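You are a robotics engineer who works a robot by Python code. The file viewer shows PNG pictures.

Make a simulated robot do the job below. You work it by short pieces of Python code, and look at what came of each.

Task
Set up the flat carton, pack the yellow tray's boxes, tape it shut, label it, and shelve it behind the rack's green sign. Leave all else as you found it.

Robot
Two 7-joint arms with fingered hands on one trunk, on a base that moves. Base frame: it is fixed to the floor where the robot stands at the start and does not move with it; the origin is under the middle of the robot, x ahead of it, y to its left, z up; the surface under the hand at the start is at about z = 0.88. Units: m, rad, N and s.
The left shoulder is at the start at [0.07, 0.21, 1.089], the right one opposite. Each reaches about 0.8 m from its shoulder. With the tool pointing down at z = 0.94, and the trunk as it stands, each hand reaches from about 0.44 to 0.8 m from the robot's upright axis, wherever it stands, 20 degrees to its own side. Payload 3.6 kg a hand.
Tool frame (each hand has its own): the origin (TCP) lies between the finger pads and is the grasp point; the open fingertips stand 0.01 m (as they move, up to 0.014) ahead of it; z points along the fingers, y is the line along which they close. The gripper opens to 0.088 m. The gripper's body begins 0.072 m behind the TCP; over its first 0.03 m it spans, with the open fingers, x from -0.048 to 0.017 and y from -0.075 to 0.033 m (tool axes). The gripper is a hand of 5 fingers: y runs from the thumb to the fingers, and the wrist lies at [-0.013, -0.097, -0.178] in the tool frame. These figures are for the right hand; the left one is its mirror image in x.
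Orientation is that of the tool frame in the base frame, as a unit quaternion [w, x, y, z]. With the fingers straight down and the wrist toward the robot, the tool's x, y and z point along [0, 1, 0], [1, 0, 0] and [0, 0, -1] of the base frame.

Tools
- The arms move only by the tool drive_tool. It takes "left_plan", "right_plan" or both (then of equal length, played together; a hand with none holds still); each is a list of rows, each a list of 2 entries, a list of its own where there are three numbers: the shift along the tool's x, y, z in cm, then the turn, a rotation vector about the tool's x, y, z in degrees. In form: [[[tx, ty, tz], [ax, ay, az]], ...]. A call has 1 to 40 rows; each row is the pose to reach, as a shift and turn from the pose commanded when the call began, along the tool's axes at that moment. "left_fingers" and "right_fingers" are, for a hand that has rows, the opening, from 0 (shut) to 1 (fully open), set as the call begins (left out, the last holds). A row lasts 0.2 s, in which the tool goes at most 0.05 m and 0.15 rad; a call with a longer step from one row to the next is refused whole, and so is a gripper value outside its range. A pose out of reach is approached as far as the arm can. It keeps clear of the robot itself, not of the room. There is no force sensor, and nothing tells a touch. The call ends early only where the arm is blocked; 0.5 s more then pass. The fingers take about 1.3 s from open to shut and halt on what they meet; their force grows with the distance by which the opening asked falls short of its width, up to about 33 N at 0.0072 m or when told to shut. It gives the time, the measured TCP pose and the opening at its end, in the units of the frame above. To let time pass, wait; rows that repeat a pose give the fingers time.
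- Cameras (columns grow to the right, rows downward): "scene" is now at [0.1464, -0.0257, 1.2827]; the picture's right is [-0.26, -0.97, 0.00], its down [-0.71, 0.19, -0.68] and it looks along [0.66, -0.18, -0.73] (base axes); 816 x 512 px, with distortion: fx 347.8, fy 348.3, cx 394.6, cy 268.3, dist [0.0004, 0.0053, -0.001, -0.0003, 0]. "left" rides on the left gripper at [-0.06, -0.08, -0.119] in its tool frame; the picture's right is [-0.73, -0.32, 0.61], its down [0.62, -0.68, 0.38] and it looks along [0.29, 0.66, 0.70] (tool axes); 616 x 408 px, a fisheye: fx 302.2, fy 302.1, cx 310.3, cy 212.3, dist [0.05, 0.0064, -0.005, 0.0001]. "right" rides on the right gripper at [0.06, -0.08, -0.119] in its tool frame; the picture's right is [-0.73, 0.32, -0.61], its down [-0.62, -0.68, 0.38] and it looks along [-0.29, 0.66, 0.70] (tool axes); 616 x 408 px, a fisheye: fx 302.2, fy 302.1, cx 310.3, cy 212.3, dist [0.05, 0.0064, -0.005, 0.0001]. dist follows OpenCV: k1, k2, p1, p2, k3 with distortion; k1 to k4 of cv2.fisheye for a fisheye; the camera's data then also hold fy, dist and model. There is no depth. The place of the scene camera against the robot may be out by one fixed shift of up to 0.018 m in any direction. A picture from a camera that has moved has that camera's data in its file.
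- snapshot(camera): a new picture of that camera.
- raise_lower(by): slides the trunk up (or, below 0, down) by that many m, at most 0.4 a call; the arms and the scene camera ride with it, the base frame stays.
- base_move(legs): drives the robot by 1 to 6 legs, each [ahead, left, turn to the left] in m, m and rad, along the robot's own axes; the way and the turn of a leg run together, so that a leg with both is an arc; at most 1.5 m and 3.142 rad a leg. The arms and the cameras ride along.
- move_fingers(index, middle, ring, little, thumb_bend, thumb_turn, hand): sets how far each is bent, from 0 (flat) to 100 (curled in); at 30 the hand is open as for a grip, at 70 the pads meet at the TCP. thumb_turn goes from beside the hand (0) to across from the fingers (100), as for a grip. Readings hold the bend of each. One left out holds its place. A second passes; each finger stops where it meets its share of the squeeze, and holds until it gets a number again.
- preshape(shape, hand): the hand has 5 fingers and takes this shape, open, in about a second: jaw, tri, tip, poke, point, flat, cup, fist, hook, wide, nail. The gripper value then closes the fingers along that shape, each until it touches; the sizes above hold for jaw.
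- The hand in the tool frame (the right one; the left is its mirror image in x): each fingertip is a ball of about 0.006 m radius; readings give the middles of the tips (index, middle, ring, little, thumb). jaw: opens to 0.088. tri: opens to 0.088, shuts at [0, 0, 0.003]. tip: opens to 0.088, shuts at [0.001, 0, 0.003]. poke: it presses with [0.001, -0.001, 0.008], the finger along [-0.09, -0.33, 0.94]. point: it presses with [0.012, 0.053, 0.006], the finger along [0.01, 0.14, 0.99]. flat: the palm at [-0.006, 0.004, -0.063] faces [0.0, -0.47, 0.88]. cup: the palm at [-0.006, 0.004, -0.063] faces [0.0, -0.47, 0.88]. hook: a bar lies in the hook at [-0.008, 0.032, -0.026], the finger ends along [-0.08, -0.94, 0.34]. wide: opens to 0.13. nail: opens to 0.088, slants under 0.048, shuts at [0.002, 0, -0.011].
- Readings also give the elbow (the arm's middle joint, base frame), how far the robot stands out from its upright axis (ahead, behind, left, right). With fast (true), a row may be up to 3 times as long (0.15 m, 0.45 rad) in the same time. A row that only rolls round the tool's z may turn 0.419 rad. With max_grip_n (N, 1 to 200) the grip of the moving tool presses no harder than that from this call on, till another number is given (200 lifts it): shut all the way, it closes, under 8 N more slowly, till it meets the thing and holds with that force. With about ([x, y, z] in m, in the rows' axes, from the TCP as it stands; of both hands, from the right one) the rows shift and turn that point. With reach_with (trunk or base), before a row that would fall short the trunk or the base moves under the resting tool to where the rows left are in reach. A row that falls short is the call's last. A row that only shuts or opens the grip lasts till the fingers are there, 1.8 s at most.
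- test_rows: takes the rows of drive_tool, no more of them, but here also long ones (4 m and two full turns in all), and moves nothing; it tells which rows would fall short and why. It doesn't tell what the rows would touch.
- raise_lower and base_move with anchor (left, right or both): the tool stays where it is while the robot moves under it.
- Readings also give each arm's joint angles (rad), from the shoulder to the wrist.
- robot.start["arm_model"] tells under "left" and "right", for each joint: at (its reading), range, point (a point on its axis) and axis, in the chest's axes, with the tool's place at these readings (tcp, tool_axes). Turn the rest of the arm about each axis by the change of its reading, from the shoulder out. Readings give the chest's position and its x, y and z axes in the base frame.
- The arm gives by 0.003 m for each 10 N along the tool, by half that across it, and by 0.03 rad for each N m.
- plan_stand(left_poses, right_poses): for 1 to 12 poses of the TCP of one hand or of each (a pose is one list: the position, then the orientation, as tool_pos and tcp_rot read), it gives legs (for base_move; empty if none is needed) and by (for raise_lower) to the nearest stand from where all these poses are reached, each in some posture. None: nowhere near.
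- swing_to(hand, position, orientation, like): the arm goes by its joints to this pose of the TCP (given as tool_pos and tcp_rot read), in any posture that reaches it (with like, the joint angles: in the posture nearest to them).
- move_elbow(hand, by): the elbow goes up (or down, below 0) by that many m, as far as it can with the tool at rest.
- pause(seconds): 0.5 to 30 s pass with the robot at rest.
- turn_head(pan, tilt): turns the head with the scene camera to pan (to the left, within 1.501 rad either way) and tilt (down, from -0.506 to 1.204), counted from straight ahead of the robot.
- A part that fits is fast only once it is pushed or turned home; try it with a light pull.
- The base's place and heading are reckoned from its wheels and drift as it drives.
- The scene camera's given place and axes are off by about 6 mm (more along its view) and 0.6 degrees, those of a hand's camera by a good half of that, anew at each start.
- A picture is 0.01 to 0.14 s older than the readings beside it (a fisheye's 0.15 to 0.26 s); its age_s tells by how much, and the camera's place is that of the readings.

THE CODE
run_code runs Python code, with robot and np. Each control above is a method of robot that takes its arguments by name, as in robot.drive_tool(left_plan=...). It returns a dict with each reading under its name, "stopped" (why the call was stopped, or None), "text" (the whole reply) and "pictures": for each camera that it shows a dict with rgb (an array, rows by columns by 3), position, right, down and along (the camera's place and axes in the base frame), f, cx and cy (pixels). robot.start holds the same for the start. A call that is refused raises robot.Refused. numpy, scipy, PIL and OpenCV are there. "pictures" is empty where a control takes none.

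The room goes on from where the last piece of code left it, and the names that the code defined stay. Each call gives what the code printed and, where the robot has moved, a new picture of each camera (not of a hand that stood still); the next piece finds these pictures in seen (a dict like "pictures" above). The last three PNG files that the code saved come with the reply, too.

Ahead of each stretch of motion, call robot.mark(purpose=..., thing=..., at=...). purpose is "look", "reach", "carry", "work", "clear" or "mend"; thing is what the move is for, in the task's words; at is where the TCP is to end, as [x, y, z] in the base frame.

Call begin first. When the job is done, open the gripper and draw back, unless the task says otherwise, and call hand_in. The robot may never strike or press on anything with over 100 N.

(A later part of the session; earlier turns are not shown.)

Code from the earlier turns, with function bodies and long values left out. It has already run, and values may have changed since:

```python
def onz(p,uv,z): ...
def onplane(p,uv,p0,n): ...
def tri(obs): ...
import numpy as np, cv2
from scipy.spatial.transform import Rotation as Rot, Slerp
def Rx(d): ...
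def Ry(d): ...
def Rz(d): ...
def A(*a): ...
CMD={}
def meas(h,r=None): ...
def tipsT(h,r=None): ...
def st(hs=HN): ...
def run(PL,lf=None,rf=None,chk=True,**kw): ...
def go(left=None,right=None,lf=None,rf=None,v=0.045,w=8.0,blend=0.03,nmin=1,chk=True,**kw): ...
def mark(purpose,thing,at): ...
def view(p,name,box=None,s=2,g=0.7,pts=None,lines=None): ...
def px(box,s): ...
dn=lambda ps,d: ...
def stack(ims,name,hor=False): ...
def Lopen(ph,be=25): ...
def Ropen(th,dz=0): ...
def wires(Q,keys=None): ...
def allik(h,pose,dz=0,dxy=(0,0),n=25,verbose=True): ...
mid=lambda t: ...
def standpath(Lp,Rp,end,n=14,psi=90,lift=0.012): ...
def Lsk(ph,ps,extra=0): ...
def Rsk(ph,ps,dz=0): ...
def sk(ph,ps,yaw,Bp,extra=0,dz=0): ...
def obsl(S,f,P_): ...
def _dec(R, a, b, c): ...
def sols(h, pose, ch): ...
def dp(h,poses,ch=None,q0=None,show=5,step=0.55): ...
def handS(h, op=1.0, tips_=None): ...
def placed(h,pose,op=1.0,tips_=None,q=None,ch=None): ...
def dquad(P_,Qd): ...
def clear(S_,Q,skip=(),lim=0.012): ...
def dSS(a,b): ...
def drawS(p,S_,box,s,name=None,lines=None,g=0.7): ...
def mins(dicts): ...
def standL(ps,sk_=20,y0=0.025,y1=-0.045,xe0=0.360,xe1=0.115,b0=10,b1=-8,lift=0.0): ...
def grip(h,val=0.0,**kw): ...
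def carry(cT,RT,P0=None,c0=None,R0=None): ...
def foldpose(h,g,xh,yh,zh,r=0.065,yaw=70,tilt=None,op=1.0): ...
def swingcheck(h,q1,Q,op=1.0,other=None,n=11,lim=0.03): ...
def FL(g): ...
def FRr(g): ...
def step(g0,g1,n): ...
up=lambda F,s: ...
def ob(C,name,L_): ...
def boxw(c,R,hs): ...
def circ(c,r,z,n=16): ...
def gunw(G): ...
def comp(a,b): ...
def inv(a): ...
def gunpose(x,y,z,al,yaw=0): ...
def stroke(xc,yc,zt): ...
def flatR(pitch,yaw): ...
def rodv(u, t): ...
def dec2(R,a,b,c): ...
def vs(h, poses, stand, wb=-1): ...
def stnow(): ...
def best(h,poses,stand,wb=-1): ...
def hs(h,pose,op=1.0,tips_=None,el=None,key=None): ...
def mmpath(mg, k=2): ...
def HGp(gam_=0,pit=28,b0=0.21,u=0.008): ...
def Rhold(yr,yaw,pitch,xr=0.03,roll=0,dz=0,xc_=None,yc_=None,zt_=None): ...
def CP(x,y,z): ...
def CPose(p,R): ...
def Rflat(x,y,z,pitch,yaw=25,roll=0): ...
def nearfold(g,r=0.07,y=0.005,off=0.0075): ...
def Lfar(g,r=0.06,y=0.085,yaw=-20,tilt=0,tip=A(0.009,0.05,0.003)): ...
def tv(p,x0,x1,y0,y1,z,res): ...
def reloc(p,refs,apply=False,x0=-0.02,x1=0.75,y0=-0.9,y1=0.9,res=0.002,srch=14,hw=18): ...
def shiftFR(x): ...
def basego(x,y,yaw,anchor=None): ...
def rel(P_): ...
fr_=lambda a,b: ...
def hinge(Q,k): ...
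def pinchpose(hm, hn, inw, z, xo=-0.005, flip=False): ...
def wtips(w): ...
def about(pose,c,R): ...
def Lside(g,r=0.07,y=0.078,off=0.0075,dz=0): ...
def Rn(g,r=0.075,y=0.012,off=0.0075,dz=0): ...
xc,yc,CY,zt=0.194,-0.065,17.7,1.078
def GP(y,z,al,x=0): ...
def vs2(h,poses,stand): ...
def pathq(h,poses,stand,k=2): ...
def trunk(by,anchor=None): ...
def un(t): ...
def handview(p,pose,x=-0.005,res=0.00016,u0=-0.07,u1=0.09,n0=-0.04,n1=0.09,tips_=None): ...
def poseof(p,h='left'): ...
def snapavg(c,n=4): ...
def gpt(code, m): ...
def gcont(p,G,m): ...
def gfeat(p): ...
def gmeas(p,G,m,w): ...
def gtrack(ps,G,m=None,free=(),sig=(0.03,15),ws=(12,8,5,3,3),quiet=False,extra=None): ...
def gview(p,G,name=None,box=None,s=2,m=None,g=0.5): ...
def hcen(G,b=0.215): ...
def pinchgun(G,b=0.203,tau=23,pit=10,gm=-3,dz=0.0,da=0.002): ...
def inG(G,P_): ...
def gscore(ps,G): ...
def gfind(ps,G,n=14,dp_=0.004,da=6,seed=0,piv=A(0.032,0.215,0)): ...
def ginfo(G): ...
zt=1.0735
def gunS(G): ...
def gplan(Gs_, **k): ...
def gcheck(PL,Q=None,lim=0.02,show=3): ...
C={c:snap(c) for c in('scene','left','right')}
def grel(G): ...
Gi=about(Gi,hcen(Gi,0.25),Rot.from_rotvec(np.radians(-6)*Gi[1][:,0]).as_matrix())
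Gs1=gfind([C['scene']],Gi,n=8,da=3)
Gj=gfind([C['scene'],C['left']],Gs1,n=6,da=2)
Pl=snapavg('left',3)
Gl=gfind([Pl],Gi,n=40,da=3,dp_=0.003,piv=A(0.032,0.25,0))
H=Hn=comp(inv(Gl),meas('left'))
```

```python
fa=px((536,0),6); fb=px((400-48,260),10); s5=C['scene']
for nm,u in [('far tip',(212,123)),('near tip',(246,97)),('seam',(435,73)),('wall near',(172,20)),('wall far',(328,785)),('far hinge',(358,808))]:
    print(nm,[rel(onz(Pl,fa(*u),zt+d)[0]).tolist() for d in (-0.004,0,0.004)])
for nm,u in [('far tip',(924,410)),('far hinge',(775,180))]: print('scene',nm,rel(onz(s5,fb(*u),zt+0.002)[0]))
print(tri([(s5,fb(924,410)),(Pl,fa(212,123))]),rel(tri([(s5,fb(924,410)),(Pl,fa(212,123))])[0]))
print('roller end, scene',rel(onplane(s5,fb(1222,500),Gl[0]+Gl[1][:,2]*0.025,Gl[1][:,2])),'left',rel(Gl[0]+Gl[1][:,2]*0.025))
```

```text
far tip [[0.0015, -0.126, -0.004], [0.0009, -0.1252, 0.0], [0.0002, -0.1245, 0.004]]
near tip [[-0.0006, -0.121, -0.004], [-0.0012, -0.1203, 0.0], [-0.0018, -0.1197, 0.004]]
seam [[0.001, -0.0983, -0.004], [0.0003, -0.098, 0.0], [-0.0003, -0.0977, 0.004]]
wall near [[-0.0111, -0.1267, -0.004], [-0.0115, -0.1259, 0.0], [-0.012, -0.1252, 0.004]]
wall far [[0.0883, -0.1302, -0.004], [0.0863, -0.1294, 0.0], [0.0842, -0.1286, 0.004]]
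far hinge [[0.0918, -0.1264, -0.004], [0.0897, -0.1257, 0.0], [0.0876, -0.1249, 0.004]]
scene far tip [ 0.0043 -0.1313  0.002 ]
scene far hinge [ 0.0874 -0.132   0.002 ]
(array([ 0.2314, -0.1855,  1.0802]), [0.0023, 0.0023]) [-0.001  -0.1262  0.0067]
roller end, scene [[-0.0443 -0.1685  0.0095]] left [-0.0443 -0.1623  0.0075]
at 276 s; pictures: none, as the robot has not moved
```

```python
c_=CP(0,0.003,0); xc,yc=c_[0],c_[1]; zt=1.076
def GP(y,z,al,x=0,yaw=-1): return (CP(x,y,z),Rz(CY+yaw)@Rx(al)@Ry(-90))
def gstat(ref=None,show=True):
    global Gl,Pl
    Pl=snapavg('left',2); m=meas('left'); Gl=gtrack([Pl],comp(m,inv(Hl[0])),ws=(8,5,3,3),quiet=True); Hl[0]=comp(inv(Gl),m)
    Gc=comp(CMD['left'],inv(H)); Gm=comp(m,inv(H)); rv_=Rz(-CY)@np.degrees(Rot.from_matrix(m[1]@CMD['left'][1].T).as_rotvec())
    print('cmd',rel(Gc[0]),'arm',rel(Gm[0]),'seen',rel(Gl[0]),'wrist deg',np.round(rv_,1),'grip deg',np.round(Rz(-CY)@np.degrees(Rot.from_matrix(Gl[1]@Gm[1].T).as_rotvec()),1),'score',round(gscore([Pl],Gl)))
Hl=[H]
PL=gplan([GP(-0.16,-0.03,89),GP(-0.153,-0.05,89)],v=0.025,blend=0.01); gcheck(PL,show=0)
mark('work','tape gun on the carton',PL['left'][-1][0])
run(PL); gstat()
run(gplan([GP(-0.1345,-0.05,89)],v=0.008)); gstat(); st(['right'])
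```

```text
left min margin 0.39 max step 0.09 cost 0.6
3 rows {('w1', 'gun'): (0.007, 2), ('b1', 'gun'): (0.017, 0)} (0.102, 'gun', 'little')
cmd [ 0.    -0.153 -0.05 ] arm [ 0.0015 -0.1516 -0.0519] seen [ 0.     -0.1522 -0.0502] wrist deg [-0.1 -0.2 -0.3] grip deg [ 0.1  0.5 -0.4] score 74
cmd [-0.     -0.1345 -0.05  ] arm [ 0.0007 -0.1372 -0.051 ] seen [-0.0002 -0.1435 -0.0513] wrist deg [-0.8 -0.2 -0.1] grip deg [-1.4  0.5 -0.1] score 73
right p [ 0.1465 -0.0813  1.0297] err mm [0.5 3.4 3.6] deg [ 1.3 -1.6  0.2] w 0.0001 bend [0.0, 1.0, 0.0, 0.0, 32.0, 0.0] 
   q [1.248, 0.162, -1.487, 1.403, 0.702, -0.583, 0.641] elbow [-0.165 -0.412  1.172]
chest [-0.4506 -0.0947  1.2674] t 279.7
at 280 s; pictures: scene, left
```

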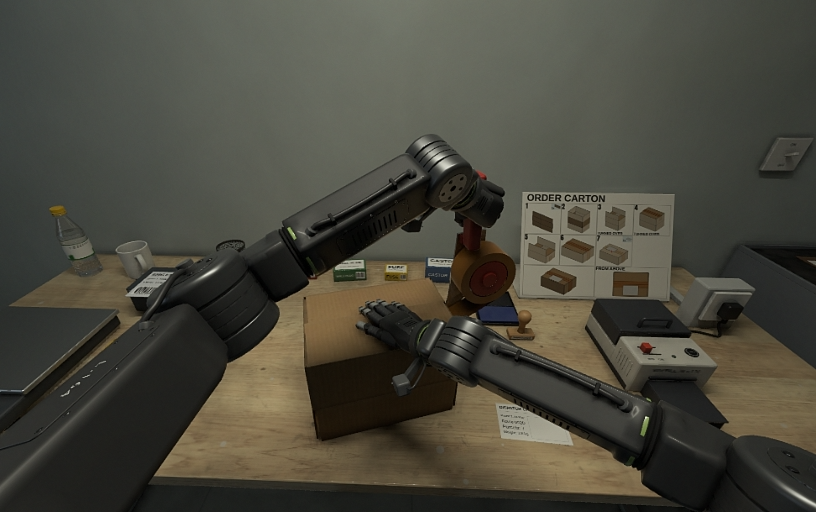

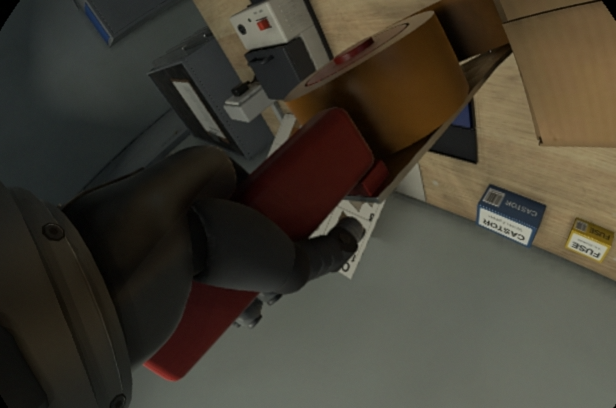

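```python
run(gplan([GP(-0.125,-0.05,92)],v=0.008)); gstat()
PL=gplan([GP(-0.125,-0.012,92)],v=0.012); run(PL); gstat()
PL=gplan([GP(-0.127,0.0,91),GP(-0.124,0.008,90),GP(-0.112,0.009,88),GP(-0.09,0.009,86)],v=0.009,blend=0.004); gcheck(PL,show=0); run(PL); gstat(); st(['right'])
S=snapavg('scene',2); stack([view(Pl,None,(366,0,616,200),4,0.5),view(S,None,(370,230,530,390),5,0.5)],'a.png',True);
```

```text
cmd [-0.    -0.125 -0.05 ] arm [ 0.0007 -0.1295 -0.0505] seen [-0.0026 -0.144  -0.0519] wrist deg [-1.1 -0.   0.1] grip deg [-3.2  1.1 -0.4] score 75
cmd [ 0.    -0.125 -0.012] arm [ 0.0016 -0.1299 -0.0139] seen [-0.0032 -0.1432 -0.0153] wrist deg [-1.1 -0.2  0.2] grip deg [-3.2  1.2 -0.9] score 75
left min margin 0.35 max step 0.08 cost 0.2
8 rows {('b0', 'gun'): (-0.01, 1), ('w1', 'gun'): (-0.006, 0), ('b1', 'gun'): (-0.012, 0), ('b2', 'gun'): (-0.01, 1)} (0.033, 'gun', 'little')
cmd [ 0.    -0.09   0.009] arm [-0.0014 -0.0948  0.0106] seen [-0.0074 -0.1116  0.0106] wrist deg [-1.4  0.3  0.1] grip deg [-3.7  1.9 -2.7] score 62
right p [ 0.1468 -0.0822  1.0292] err mm [0.9 2.5 3.1] deg [ 1.3 -1.4  0.5] w 0.0807 bend [1.0, 0.0, 0.0, 0.0, 32.0, 0.0] 
   q [1.246, 0.161, -1.491, 1.398, 0.703, -0.579, 0.637] elbow [-0.167 -0.408  1.174]
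chest [-0.452  -0.0932  1.2694] t 284.6
at 285 s; pictures: scene, right, left, a.png
```

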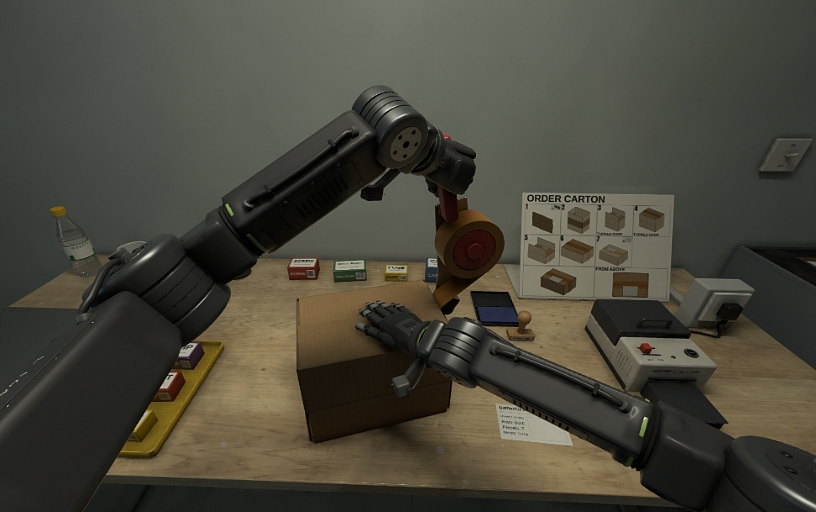

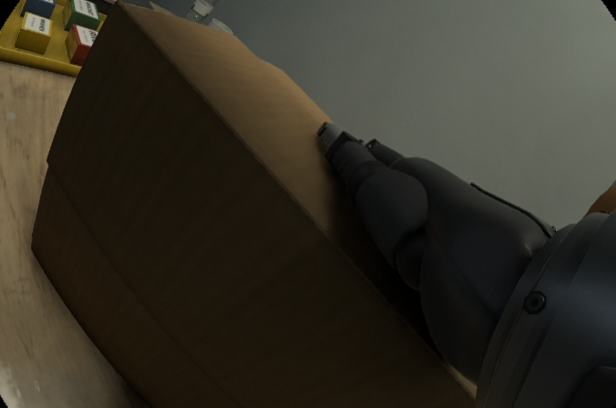

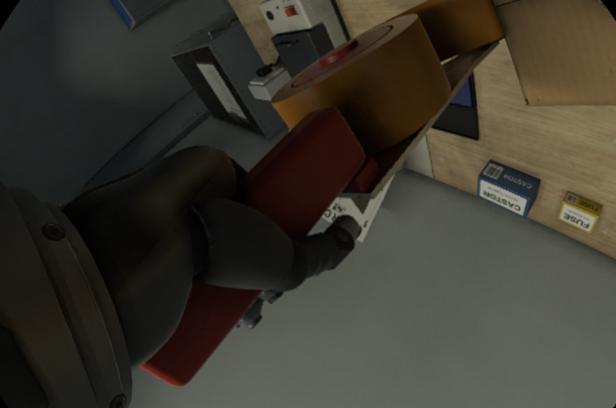

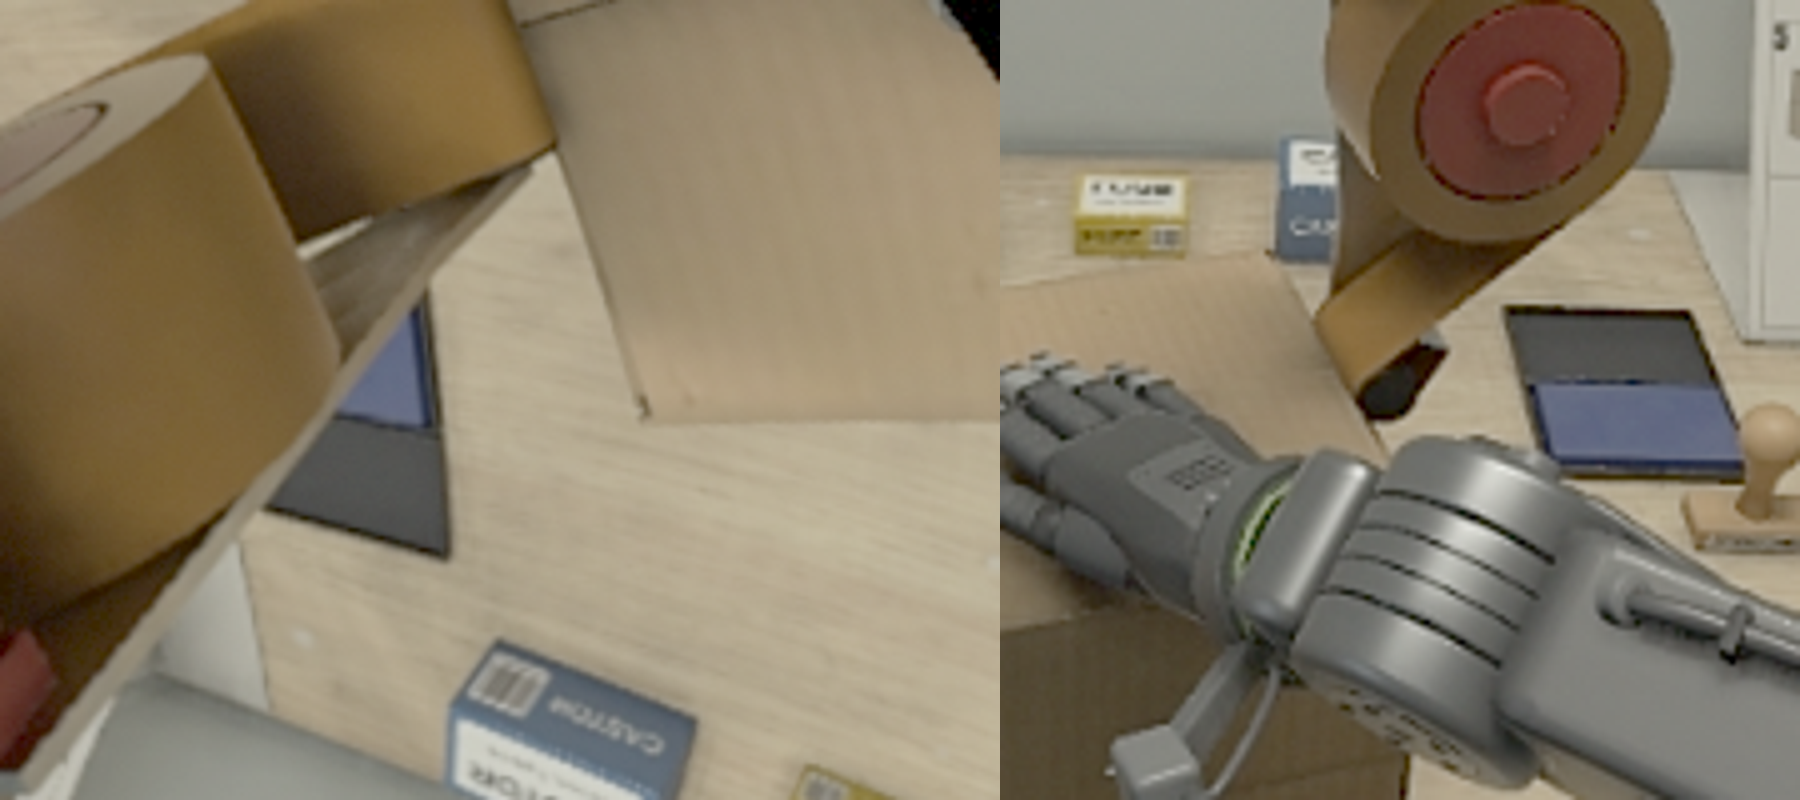

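```python
box=(285,265,475,455); view(S,'a.png',box,6,0.45); view(C['scene'],'b.png',box,6,0.45); Rr=snapavg('right',2); view(Rr,'c.png',(0,0,400,408),2.6,0.45);
```

```text
at 285 s; pictures: a.png, b.png, c.png
```

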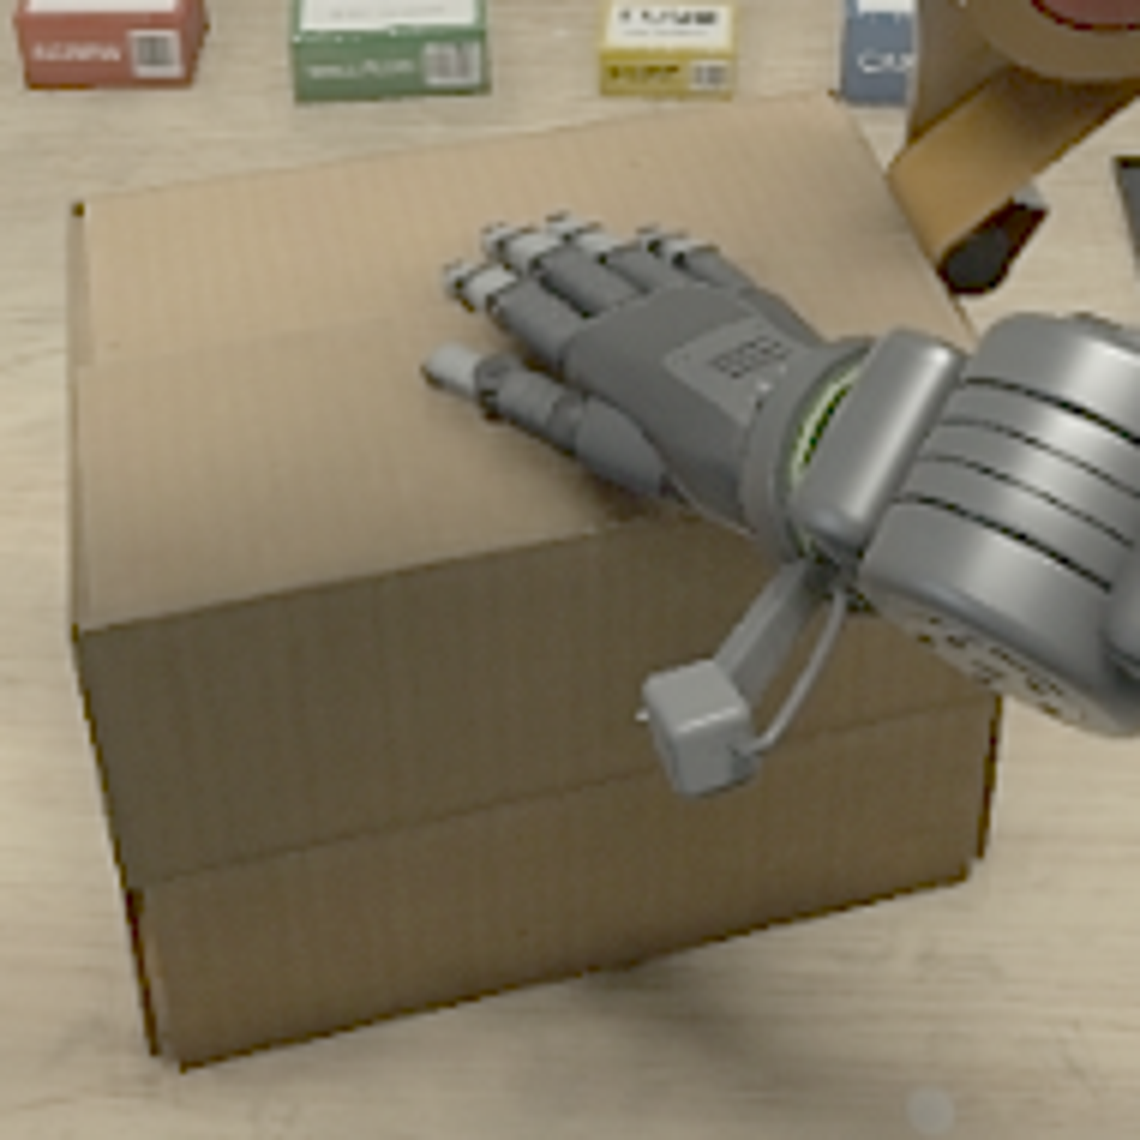

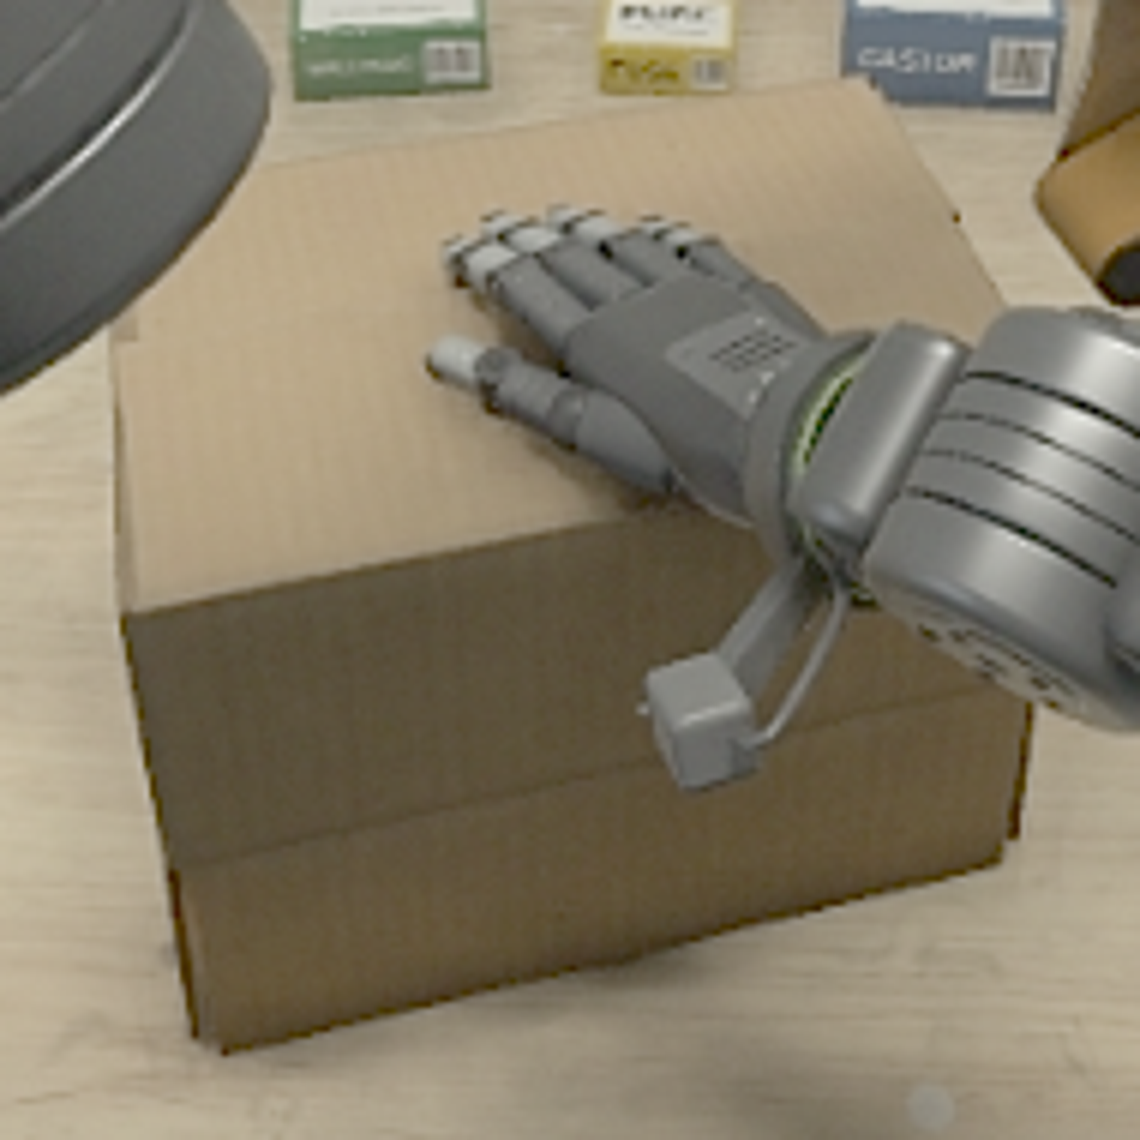

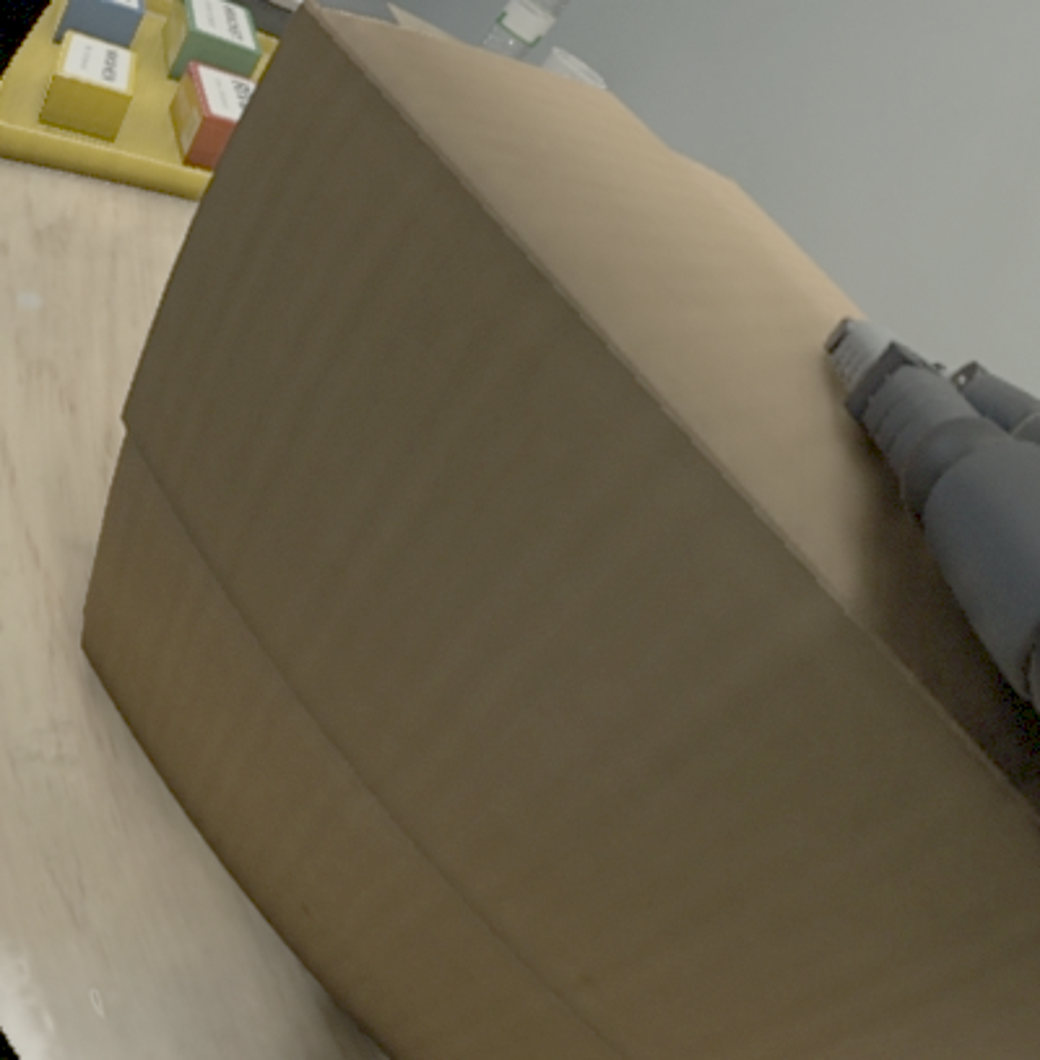

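```python
S=snapavg('scene',6)
stack([view(C['scene'],None,(450,270,500,325),14,0.4),view(S,None,(425,270,475,325),14,0.4)],'a.png',True);
```

```text
at 285 s; pictures: a.png
```

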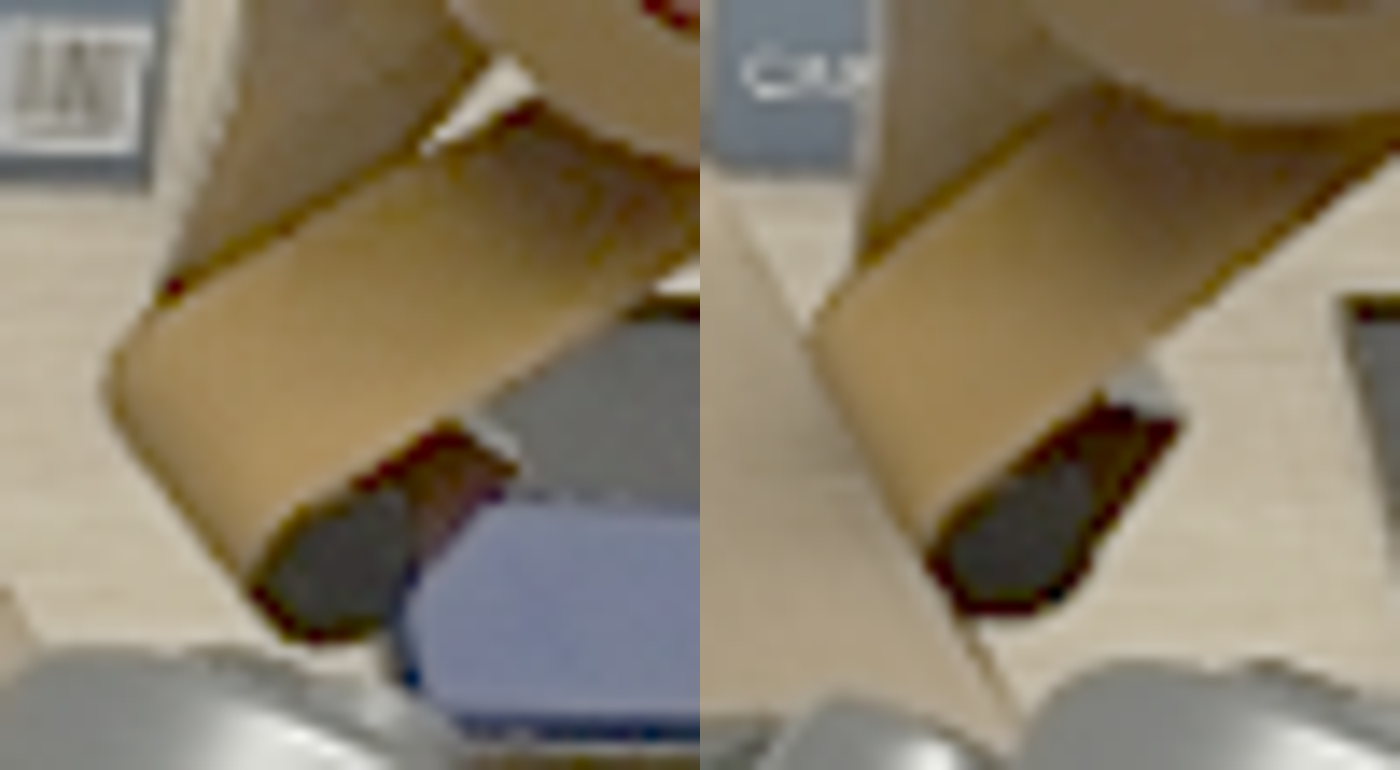

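```python
c_=CP(-0.003,0.017,0); xc,yc=c_[0],c_[1]; CY=18.0
mark('work','long flaps of the carton',CMD['right'][0]+A(0,0,-0.007))
go(right=[dn(CMD['right'],A(0,0,-0.007))],nmin=2); st(['right']); print(rel(tipsT('right')))
print(rel(comp(CMD['left'],inv(H))[0]))
PL=gplan([GP(-0.109,0.0145,88,x=0.004),GP(-0.098,0.013,88,x=0.004)],v=0.005,blend=0.002)
mark('work','tape gun on the carton',PL['left'][-1][0]); run(PL); gstat(); st(['right'])
S=snapavg('scene',3); stack([view(Pl,None,(366,0,616,200),4,0.5),view(S,None,(400,255,480,335),10,0.45)],'a.png',True);
```

```text
right p [ 0.1472 -0.0824  1.0243] err mm [1.2 2.3 5.2] deg [ 1.4 -2.   0.3] w 0.0807 bend [0.0, 0.0, 0.0, 0.0, 32.0, 0.0] 
   q [1.232, 0.161, -1.489, 1.389, 0.688, -0.564, 0.637] elbow [-0.168 -0.408  1.168]
chest [-0.4531 -0.0931  1.2691] t 285.7
[[ 0.0124  0.0085 -0.0001]
 [ 0.0271 -0.0071  0.0017]
 [ 0.0251 -0.0264  0.0014]
 [ 0.0107 -0.0513  0.0016]
 [-0.0327  0.0202  0.0049]]
[ 0.0024 -0.107   0.009 ]
cmd [ 0.004 -0.098  0.013] arm [ 0.0044 -0.0964  0.0141] seen [-0.0068 -0.1096  0.0144] wrist deg [0.1 0.1 0.2] grip deg [-3.8  3.  -4.5] score 74
right p [ 0.1477 -0.0823  1.026 ] err mm [1.7 2.4 6.9] deg [ 1.6 -2.1  0.1] w 0.0807 bend [0.0, 0.0, 0.0, 0.0, 32.0, 0.0] 
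   q [1.229, 0.161, -1.485, 1.391, 0.679, -0.564, 0.642] elbow [-0.167 -0.408  1.17 ]
chest [-0.4529 -0.0923  1.2707] t 287.5
at 287 s; pictures: scene, right, left, a.png
```

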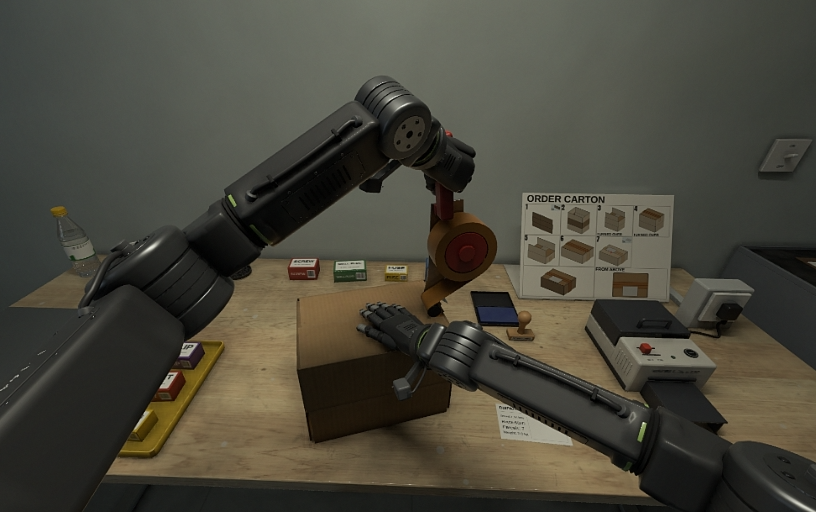

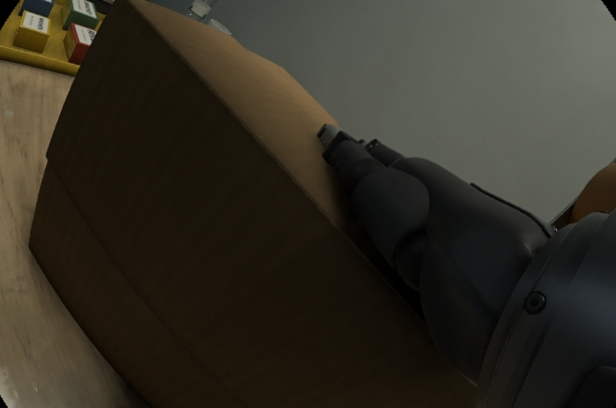

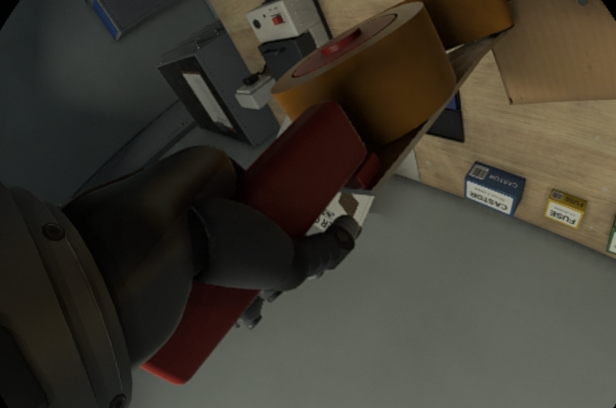

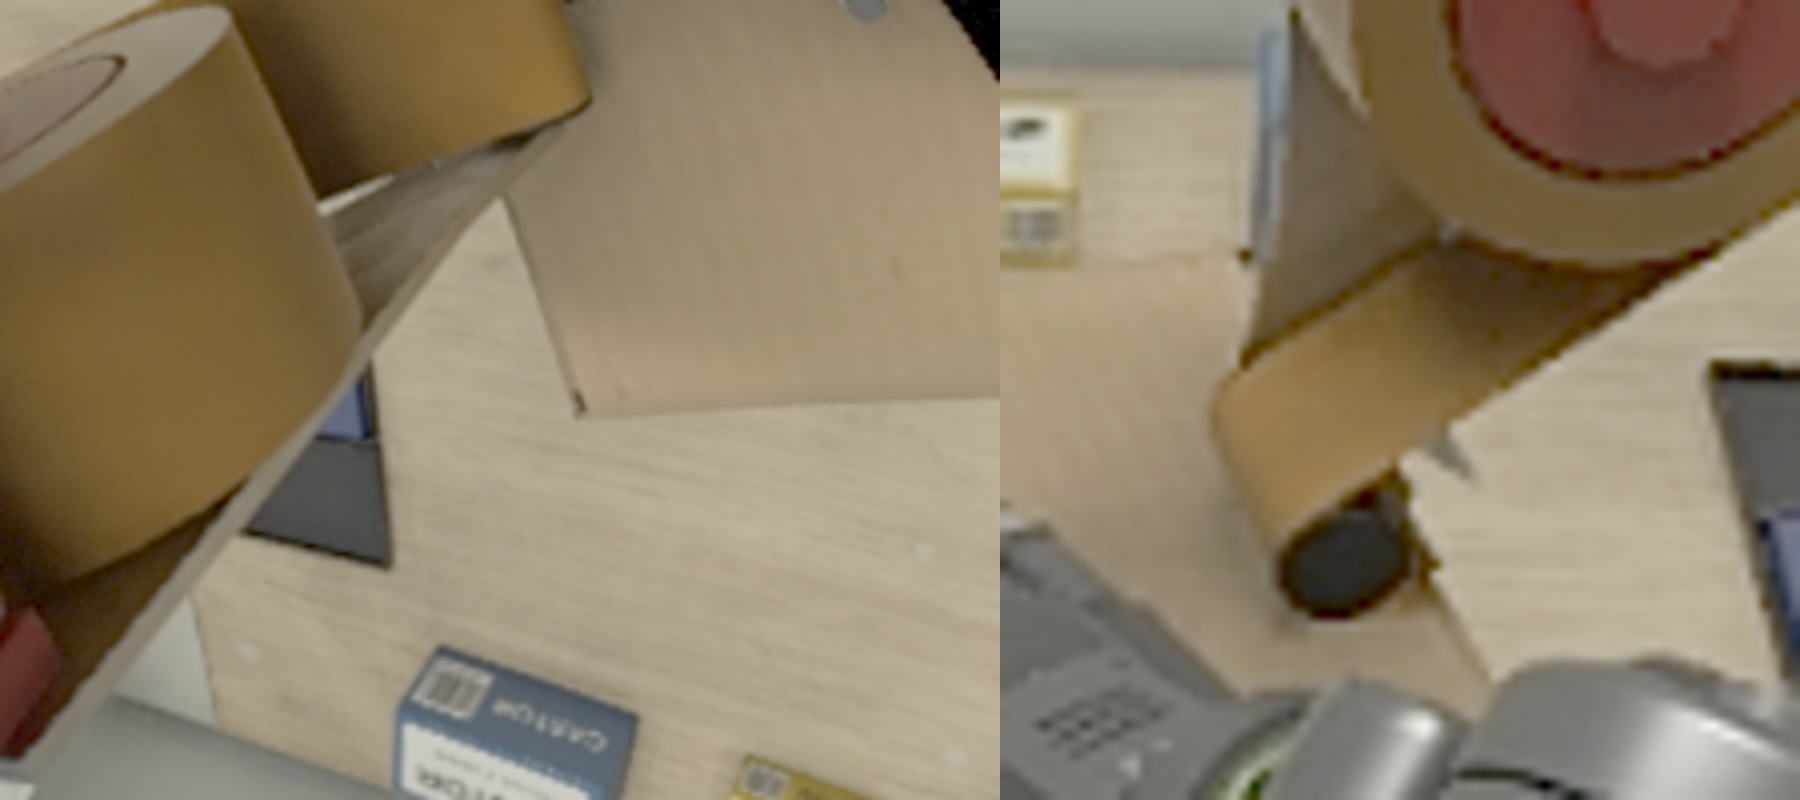

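```python
H=Hl[0]; ginfo(Gl); print(rel(comp(CMD['left'],inv(H))[0]))
PL=gplan([GP(-0.103,0.005,85,x=-0.005,yaw=-2)],v=0.005,w=2.5); run(PL); gstat(); st(); print(rel(tipsT('right')))
S=snapavg('scene',3); stack([view(Pl,None,(366,0,616,200),4,0.5),view(S,None,(400,255,480,335),10,0.45)],'a.png',True);
```

```text
hand in gun: p [ 0.05    0.2136 -0.0447] yaw,tau,pit [-36.2   9.3  17.2]
[[ 0.0073  0.218  -0.0336]
 [ 0.0047  0.2372 -0.0202]
 [ 0.0041  0.2514 -0.0209]
 [ 0.012   0.2567 -0.0199]
 [ 0.0042  0.1929 -0.0363]]
handle centre in tool [[-0.0287, 0.0056, -0.0408], [-0.0048, -0.0102, -0.0497], [0.0191, -0.0259, -0.0587]]
[-0.0073 -0.1112  0.0133]
cmd [-0.005 -0.103  0.005] arm [-0.0095 -0.1023  0.0112] seen [-0.0084 -0.1056  0.0121] wrist deg [-0.   0.5 -0.2] grip deg [-0.2  0.  -0.1] score 73
left p [ 0.2609 -0.1641  1.304 ] err mm [-2.9 -0.1  5.8] deg [-0.2  0.4 -0.2] w 0.0091 bend [80.0, 90.0, 91.0, 89.0, 80.0, 88.0] 
   q [1.557, 0.468, -1.077, 1.405, 0.904, -1.162, -1.201] elbow [-0.029  0.129  1.28 ]
right p [ 0.1459 -0.0829  1.0275] err mm [-0.   1.8  8.4] deg [ 1.6 -2.2  0.1] w 0.0807 bend [1.0, 0.0, 0.0, 0.0, 32.0, 0.0] 
   q [1.229, 0.159, -1.485, 1.386, 0.681, -0.562, 0.641] elbow [-0.168 -0.409  1.169]
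chest [-0.4548 -0.093   1.2695] t 288.7
[[ 0.0101  0.0069  0.0025]
 [ 0.0251 -0.008   0.0031]
 [ 0.0222 -0.0272  0.0024]
 [ 0.009  -0.0518  0.005 ]
 [-0.0325  0.0196  0.0081]]
at 289 s; pictures: scene, left, a.png
```

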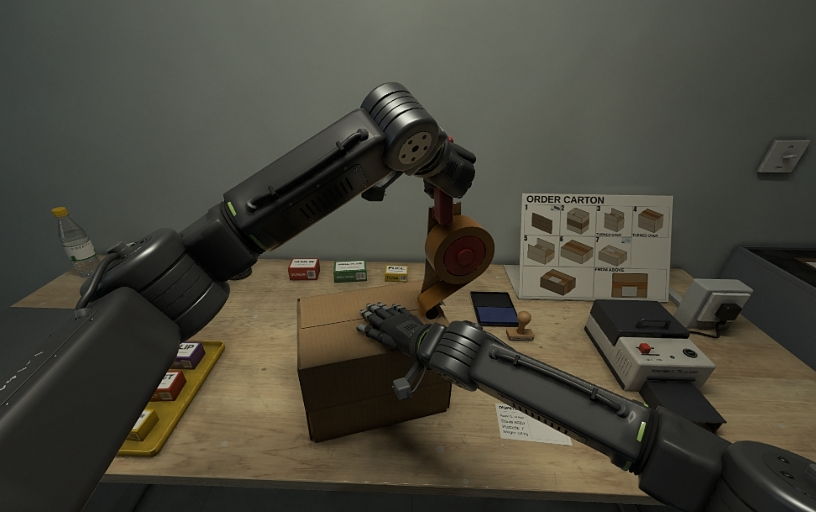

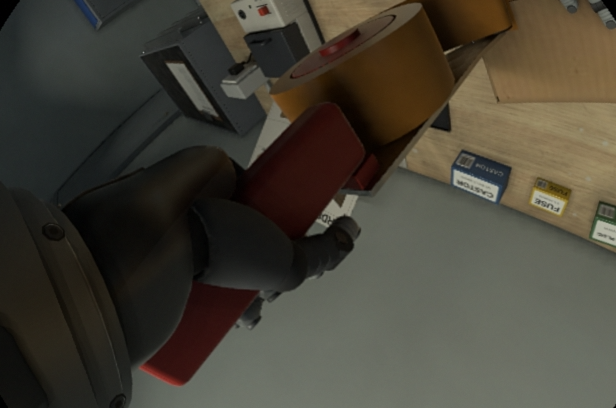

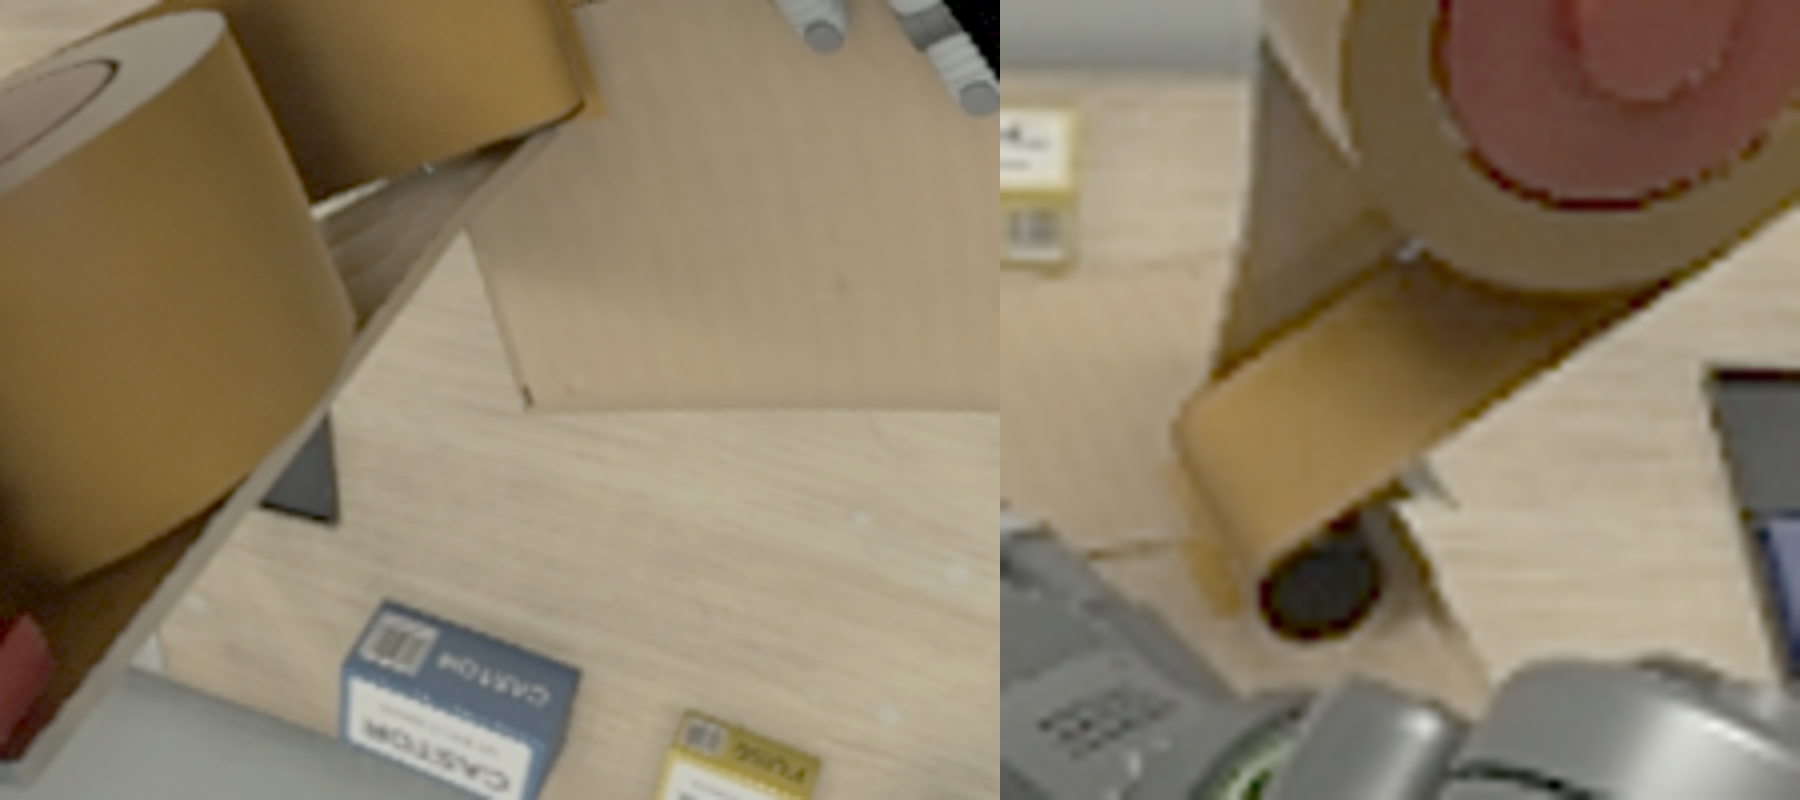

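```python
PL=gplan([GP(-0.098,0.008,85,x=-0.003,yaw=-2),GP(-0.076,0.008,84,x=-0.001,yaw=-1)],v=0.009,w=2.5,blend=0.003); gcheck(PL,show=0,lim=-1); run(PL); gstat(); st(); print(rel(tipsT('right')))
S=snapavg('scene',3); stack([view(Pl,None,(366,0,616,200),4,0.5),view(S,None,(385,255,465,335),10,0.45)],'a.png',True);
```

```text
left min margin 0.27 max step 0.09 cost 0.1
5 rows {} (0.001, 'gun', 'little')
cmd [-0.001 -0.076  0.008] arm [-0.004  -0.0759  0.0118] seen [-0.0031 -0.0773  0.0108] wrist deg [-0.3  0.6  0.2] grip deg [-0.1 -0.3 -0.7] score 75
left p [ 0.2575 -0.1316  1.3051] err mm [-0.9  1.   3.4] deg [-0.4  0.5  0.2] w 0.0092 bend [80.0, 90.0, 91.0, 89.0, 80.0, 88.0] 
   q [1.532, 0.562, -1.051, 1.504, 0.913, -1.173, -1.18] elbow [-0.033  0.158  1.273]
right p [ 0.1464 -0.0834  1.0253] err mm [0.4 1.3 6.2] deg [ 1.6 -2.   0.1] w 0.0 bend [0.0, 0.0, 0.0, 0.0, 32.0, 0.0] 
   q [1.229, 0.161, -1.485, 1.388, 0.681, -0.562, 0.641] elbow [-0.171 -0.41   1.168]
chest [-0.4531 -0.0935  1.2689] t 290.4
[[ 0.0116  0.007   0.0008]
 [ 0.025  -0.0079  0.0006]
 [ 0.0244 -0.0287  0.0022]
 [ 0.0095 -0.0524  0.0025]
 [-0.032   0.0189  0.0059]]
at 290 s; pictures: scene, right, left, a.png
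```

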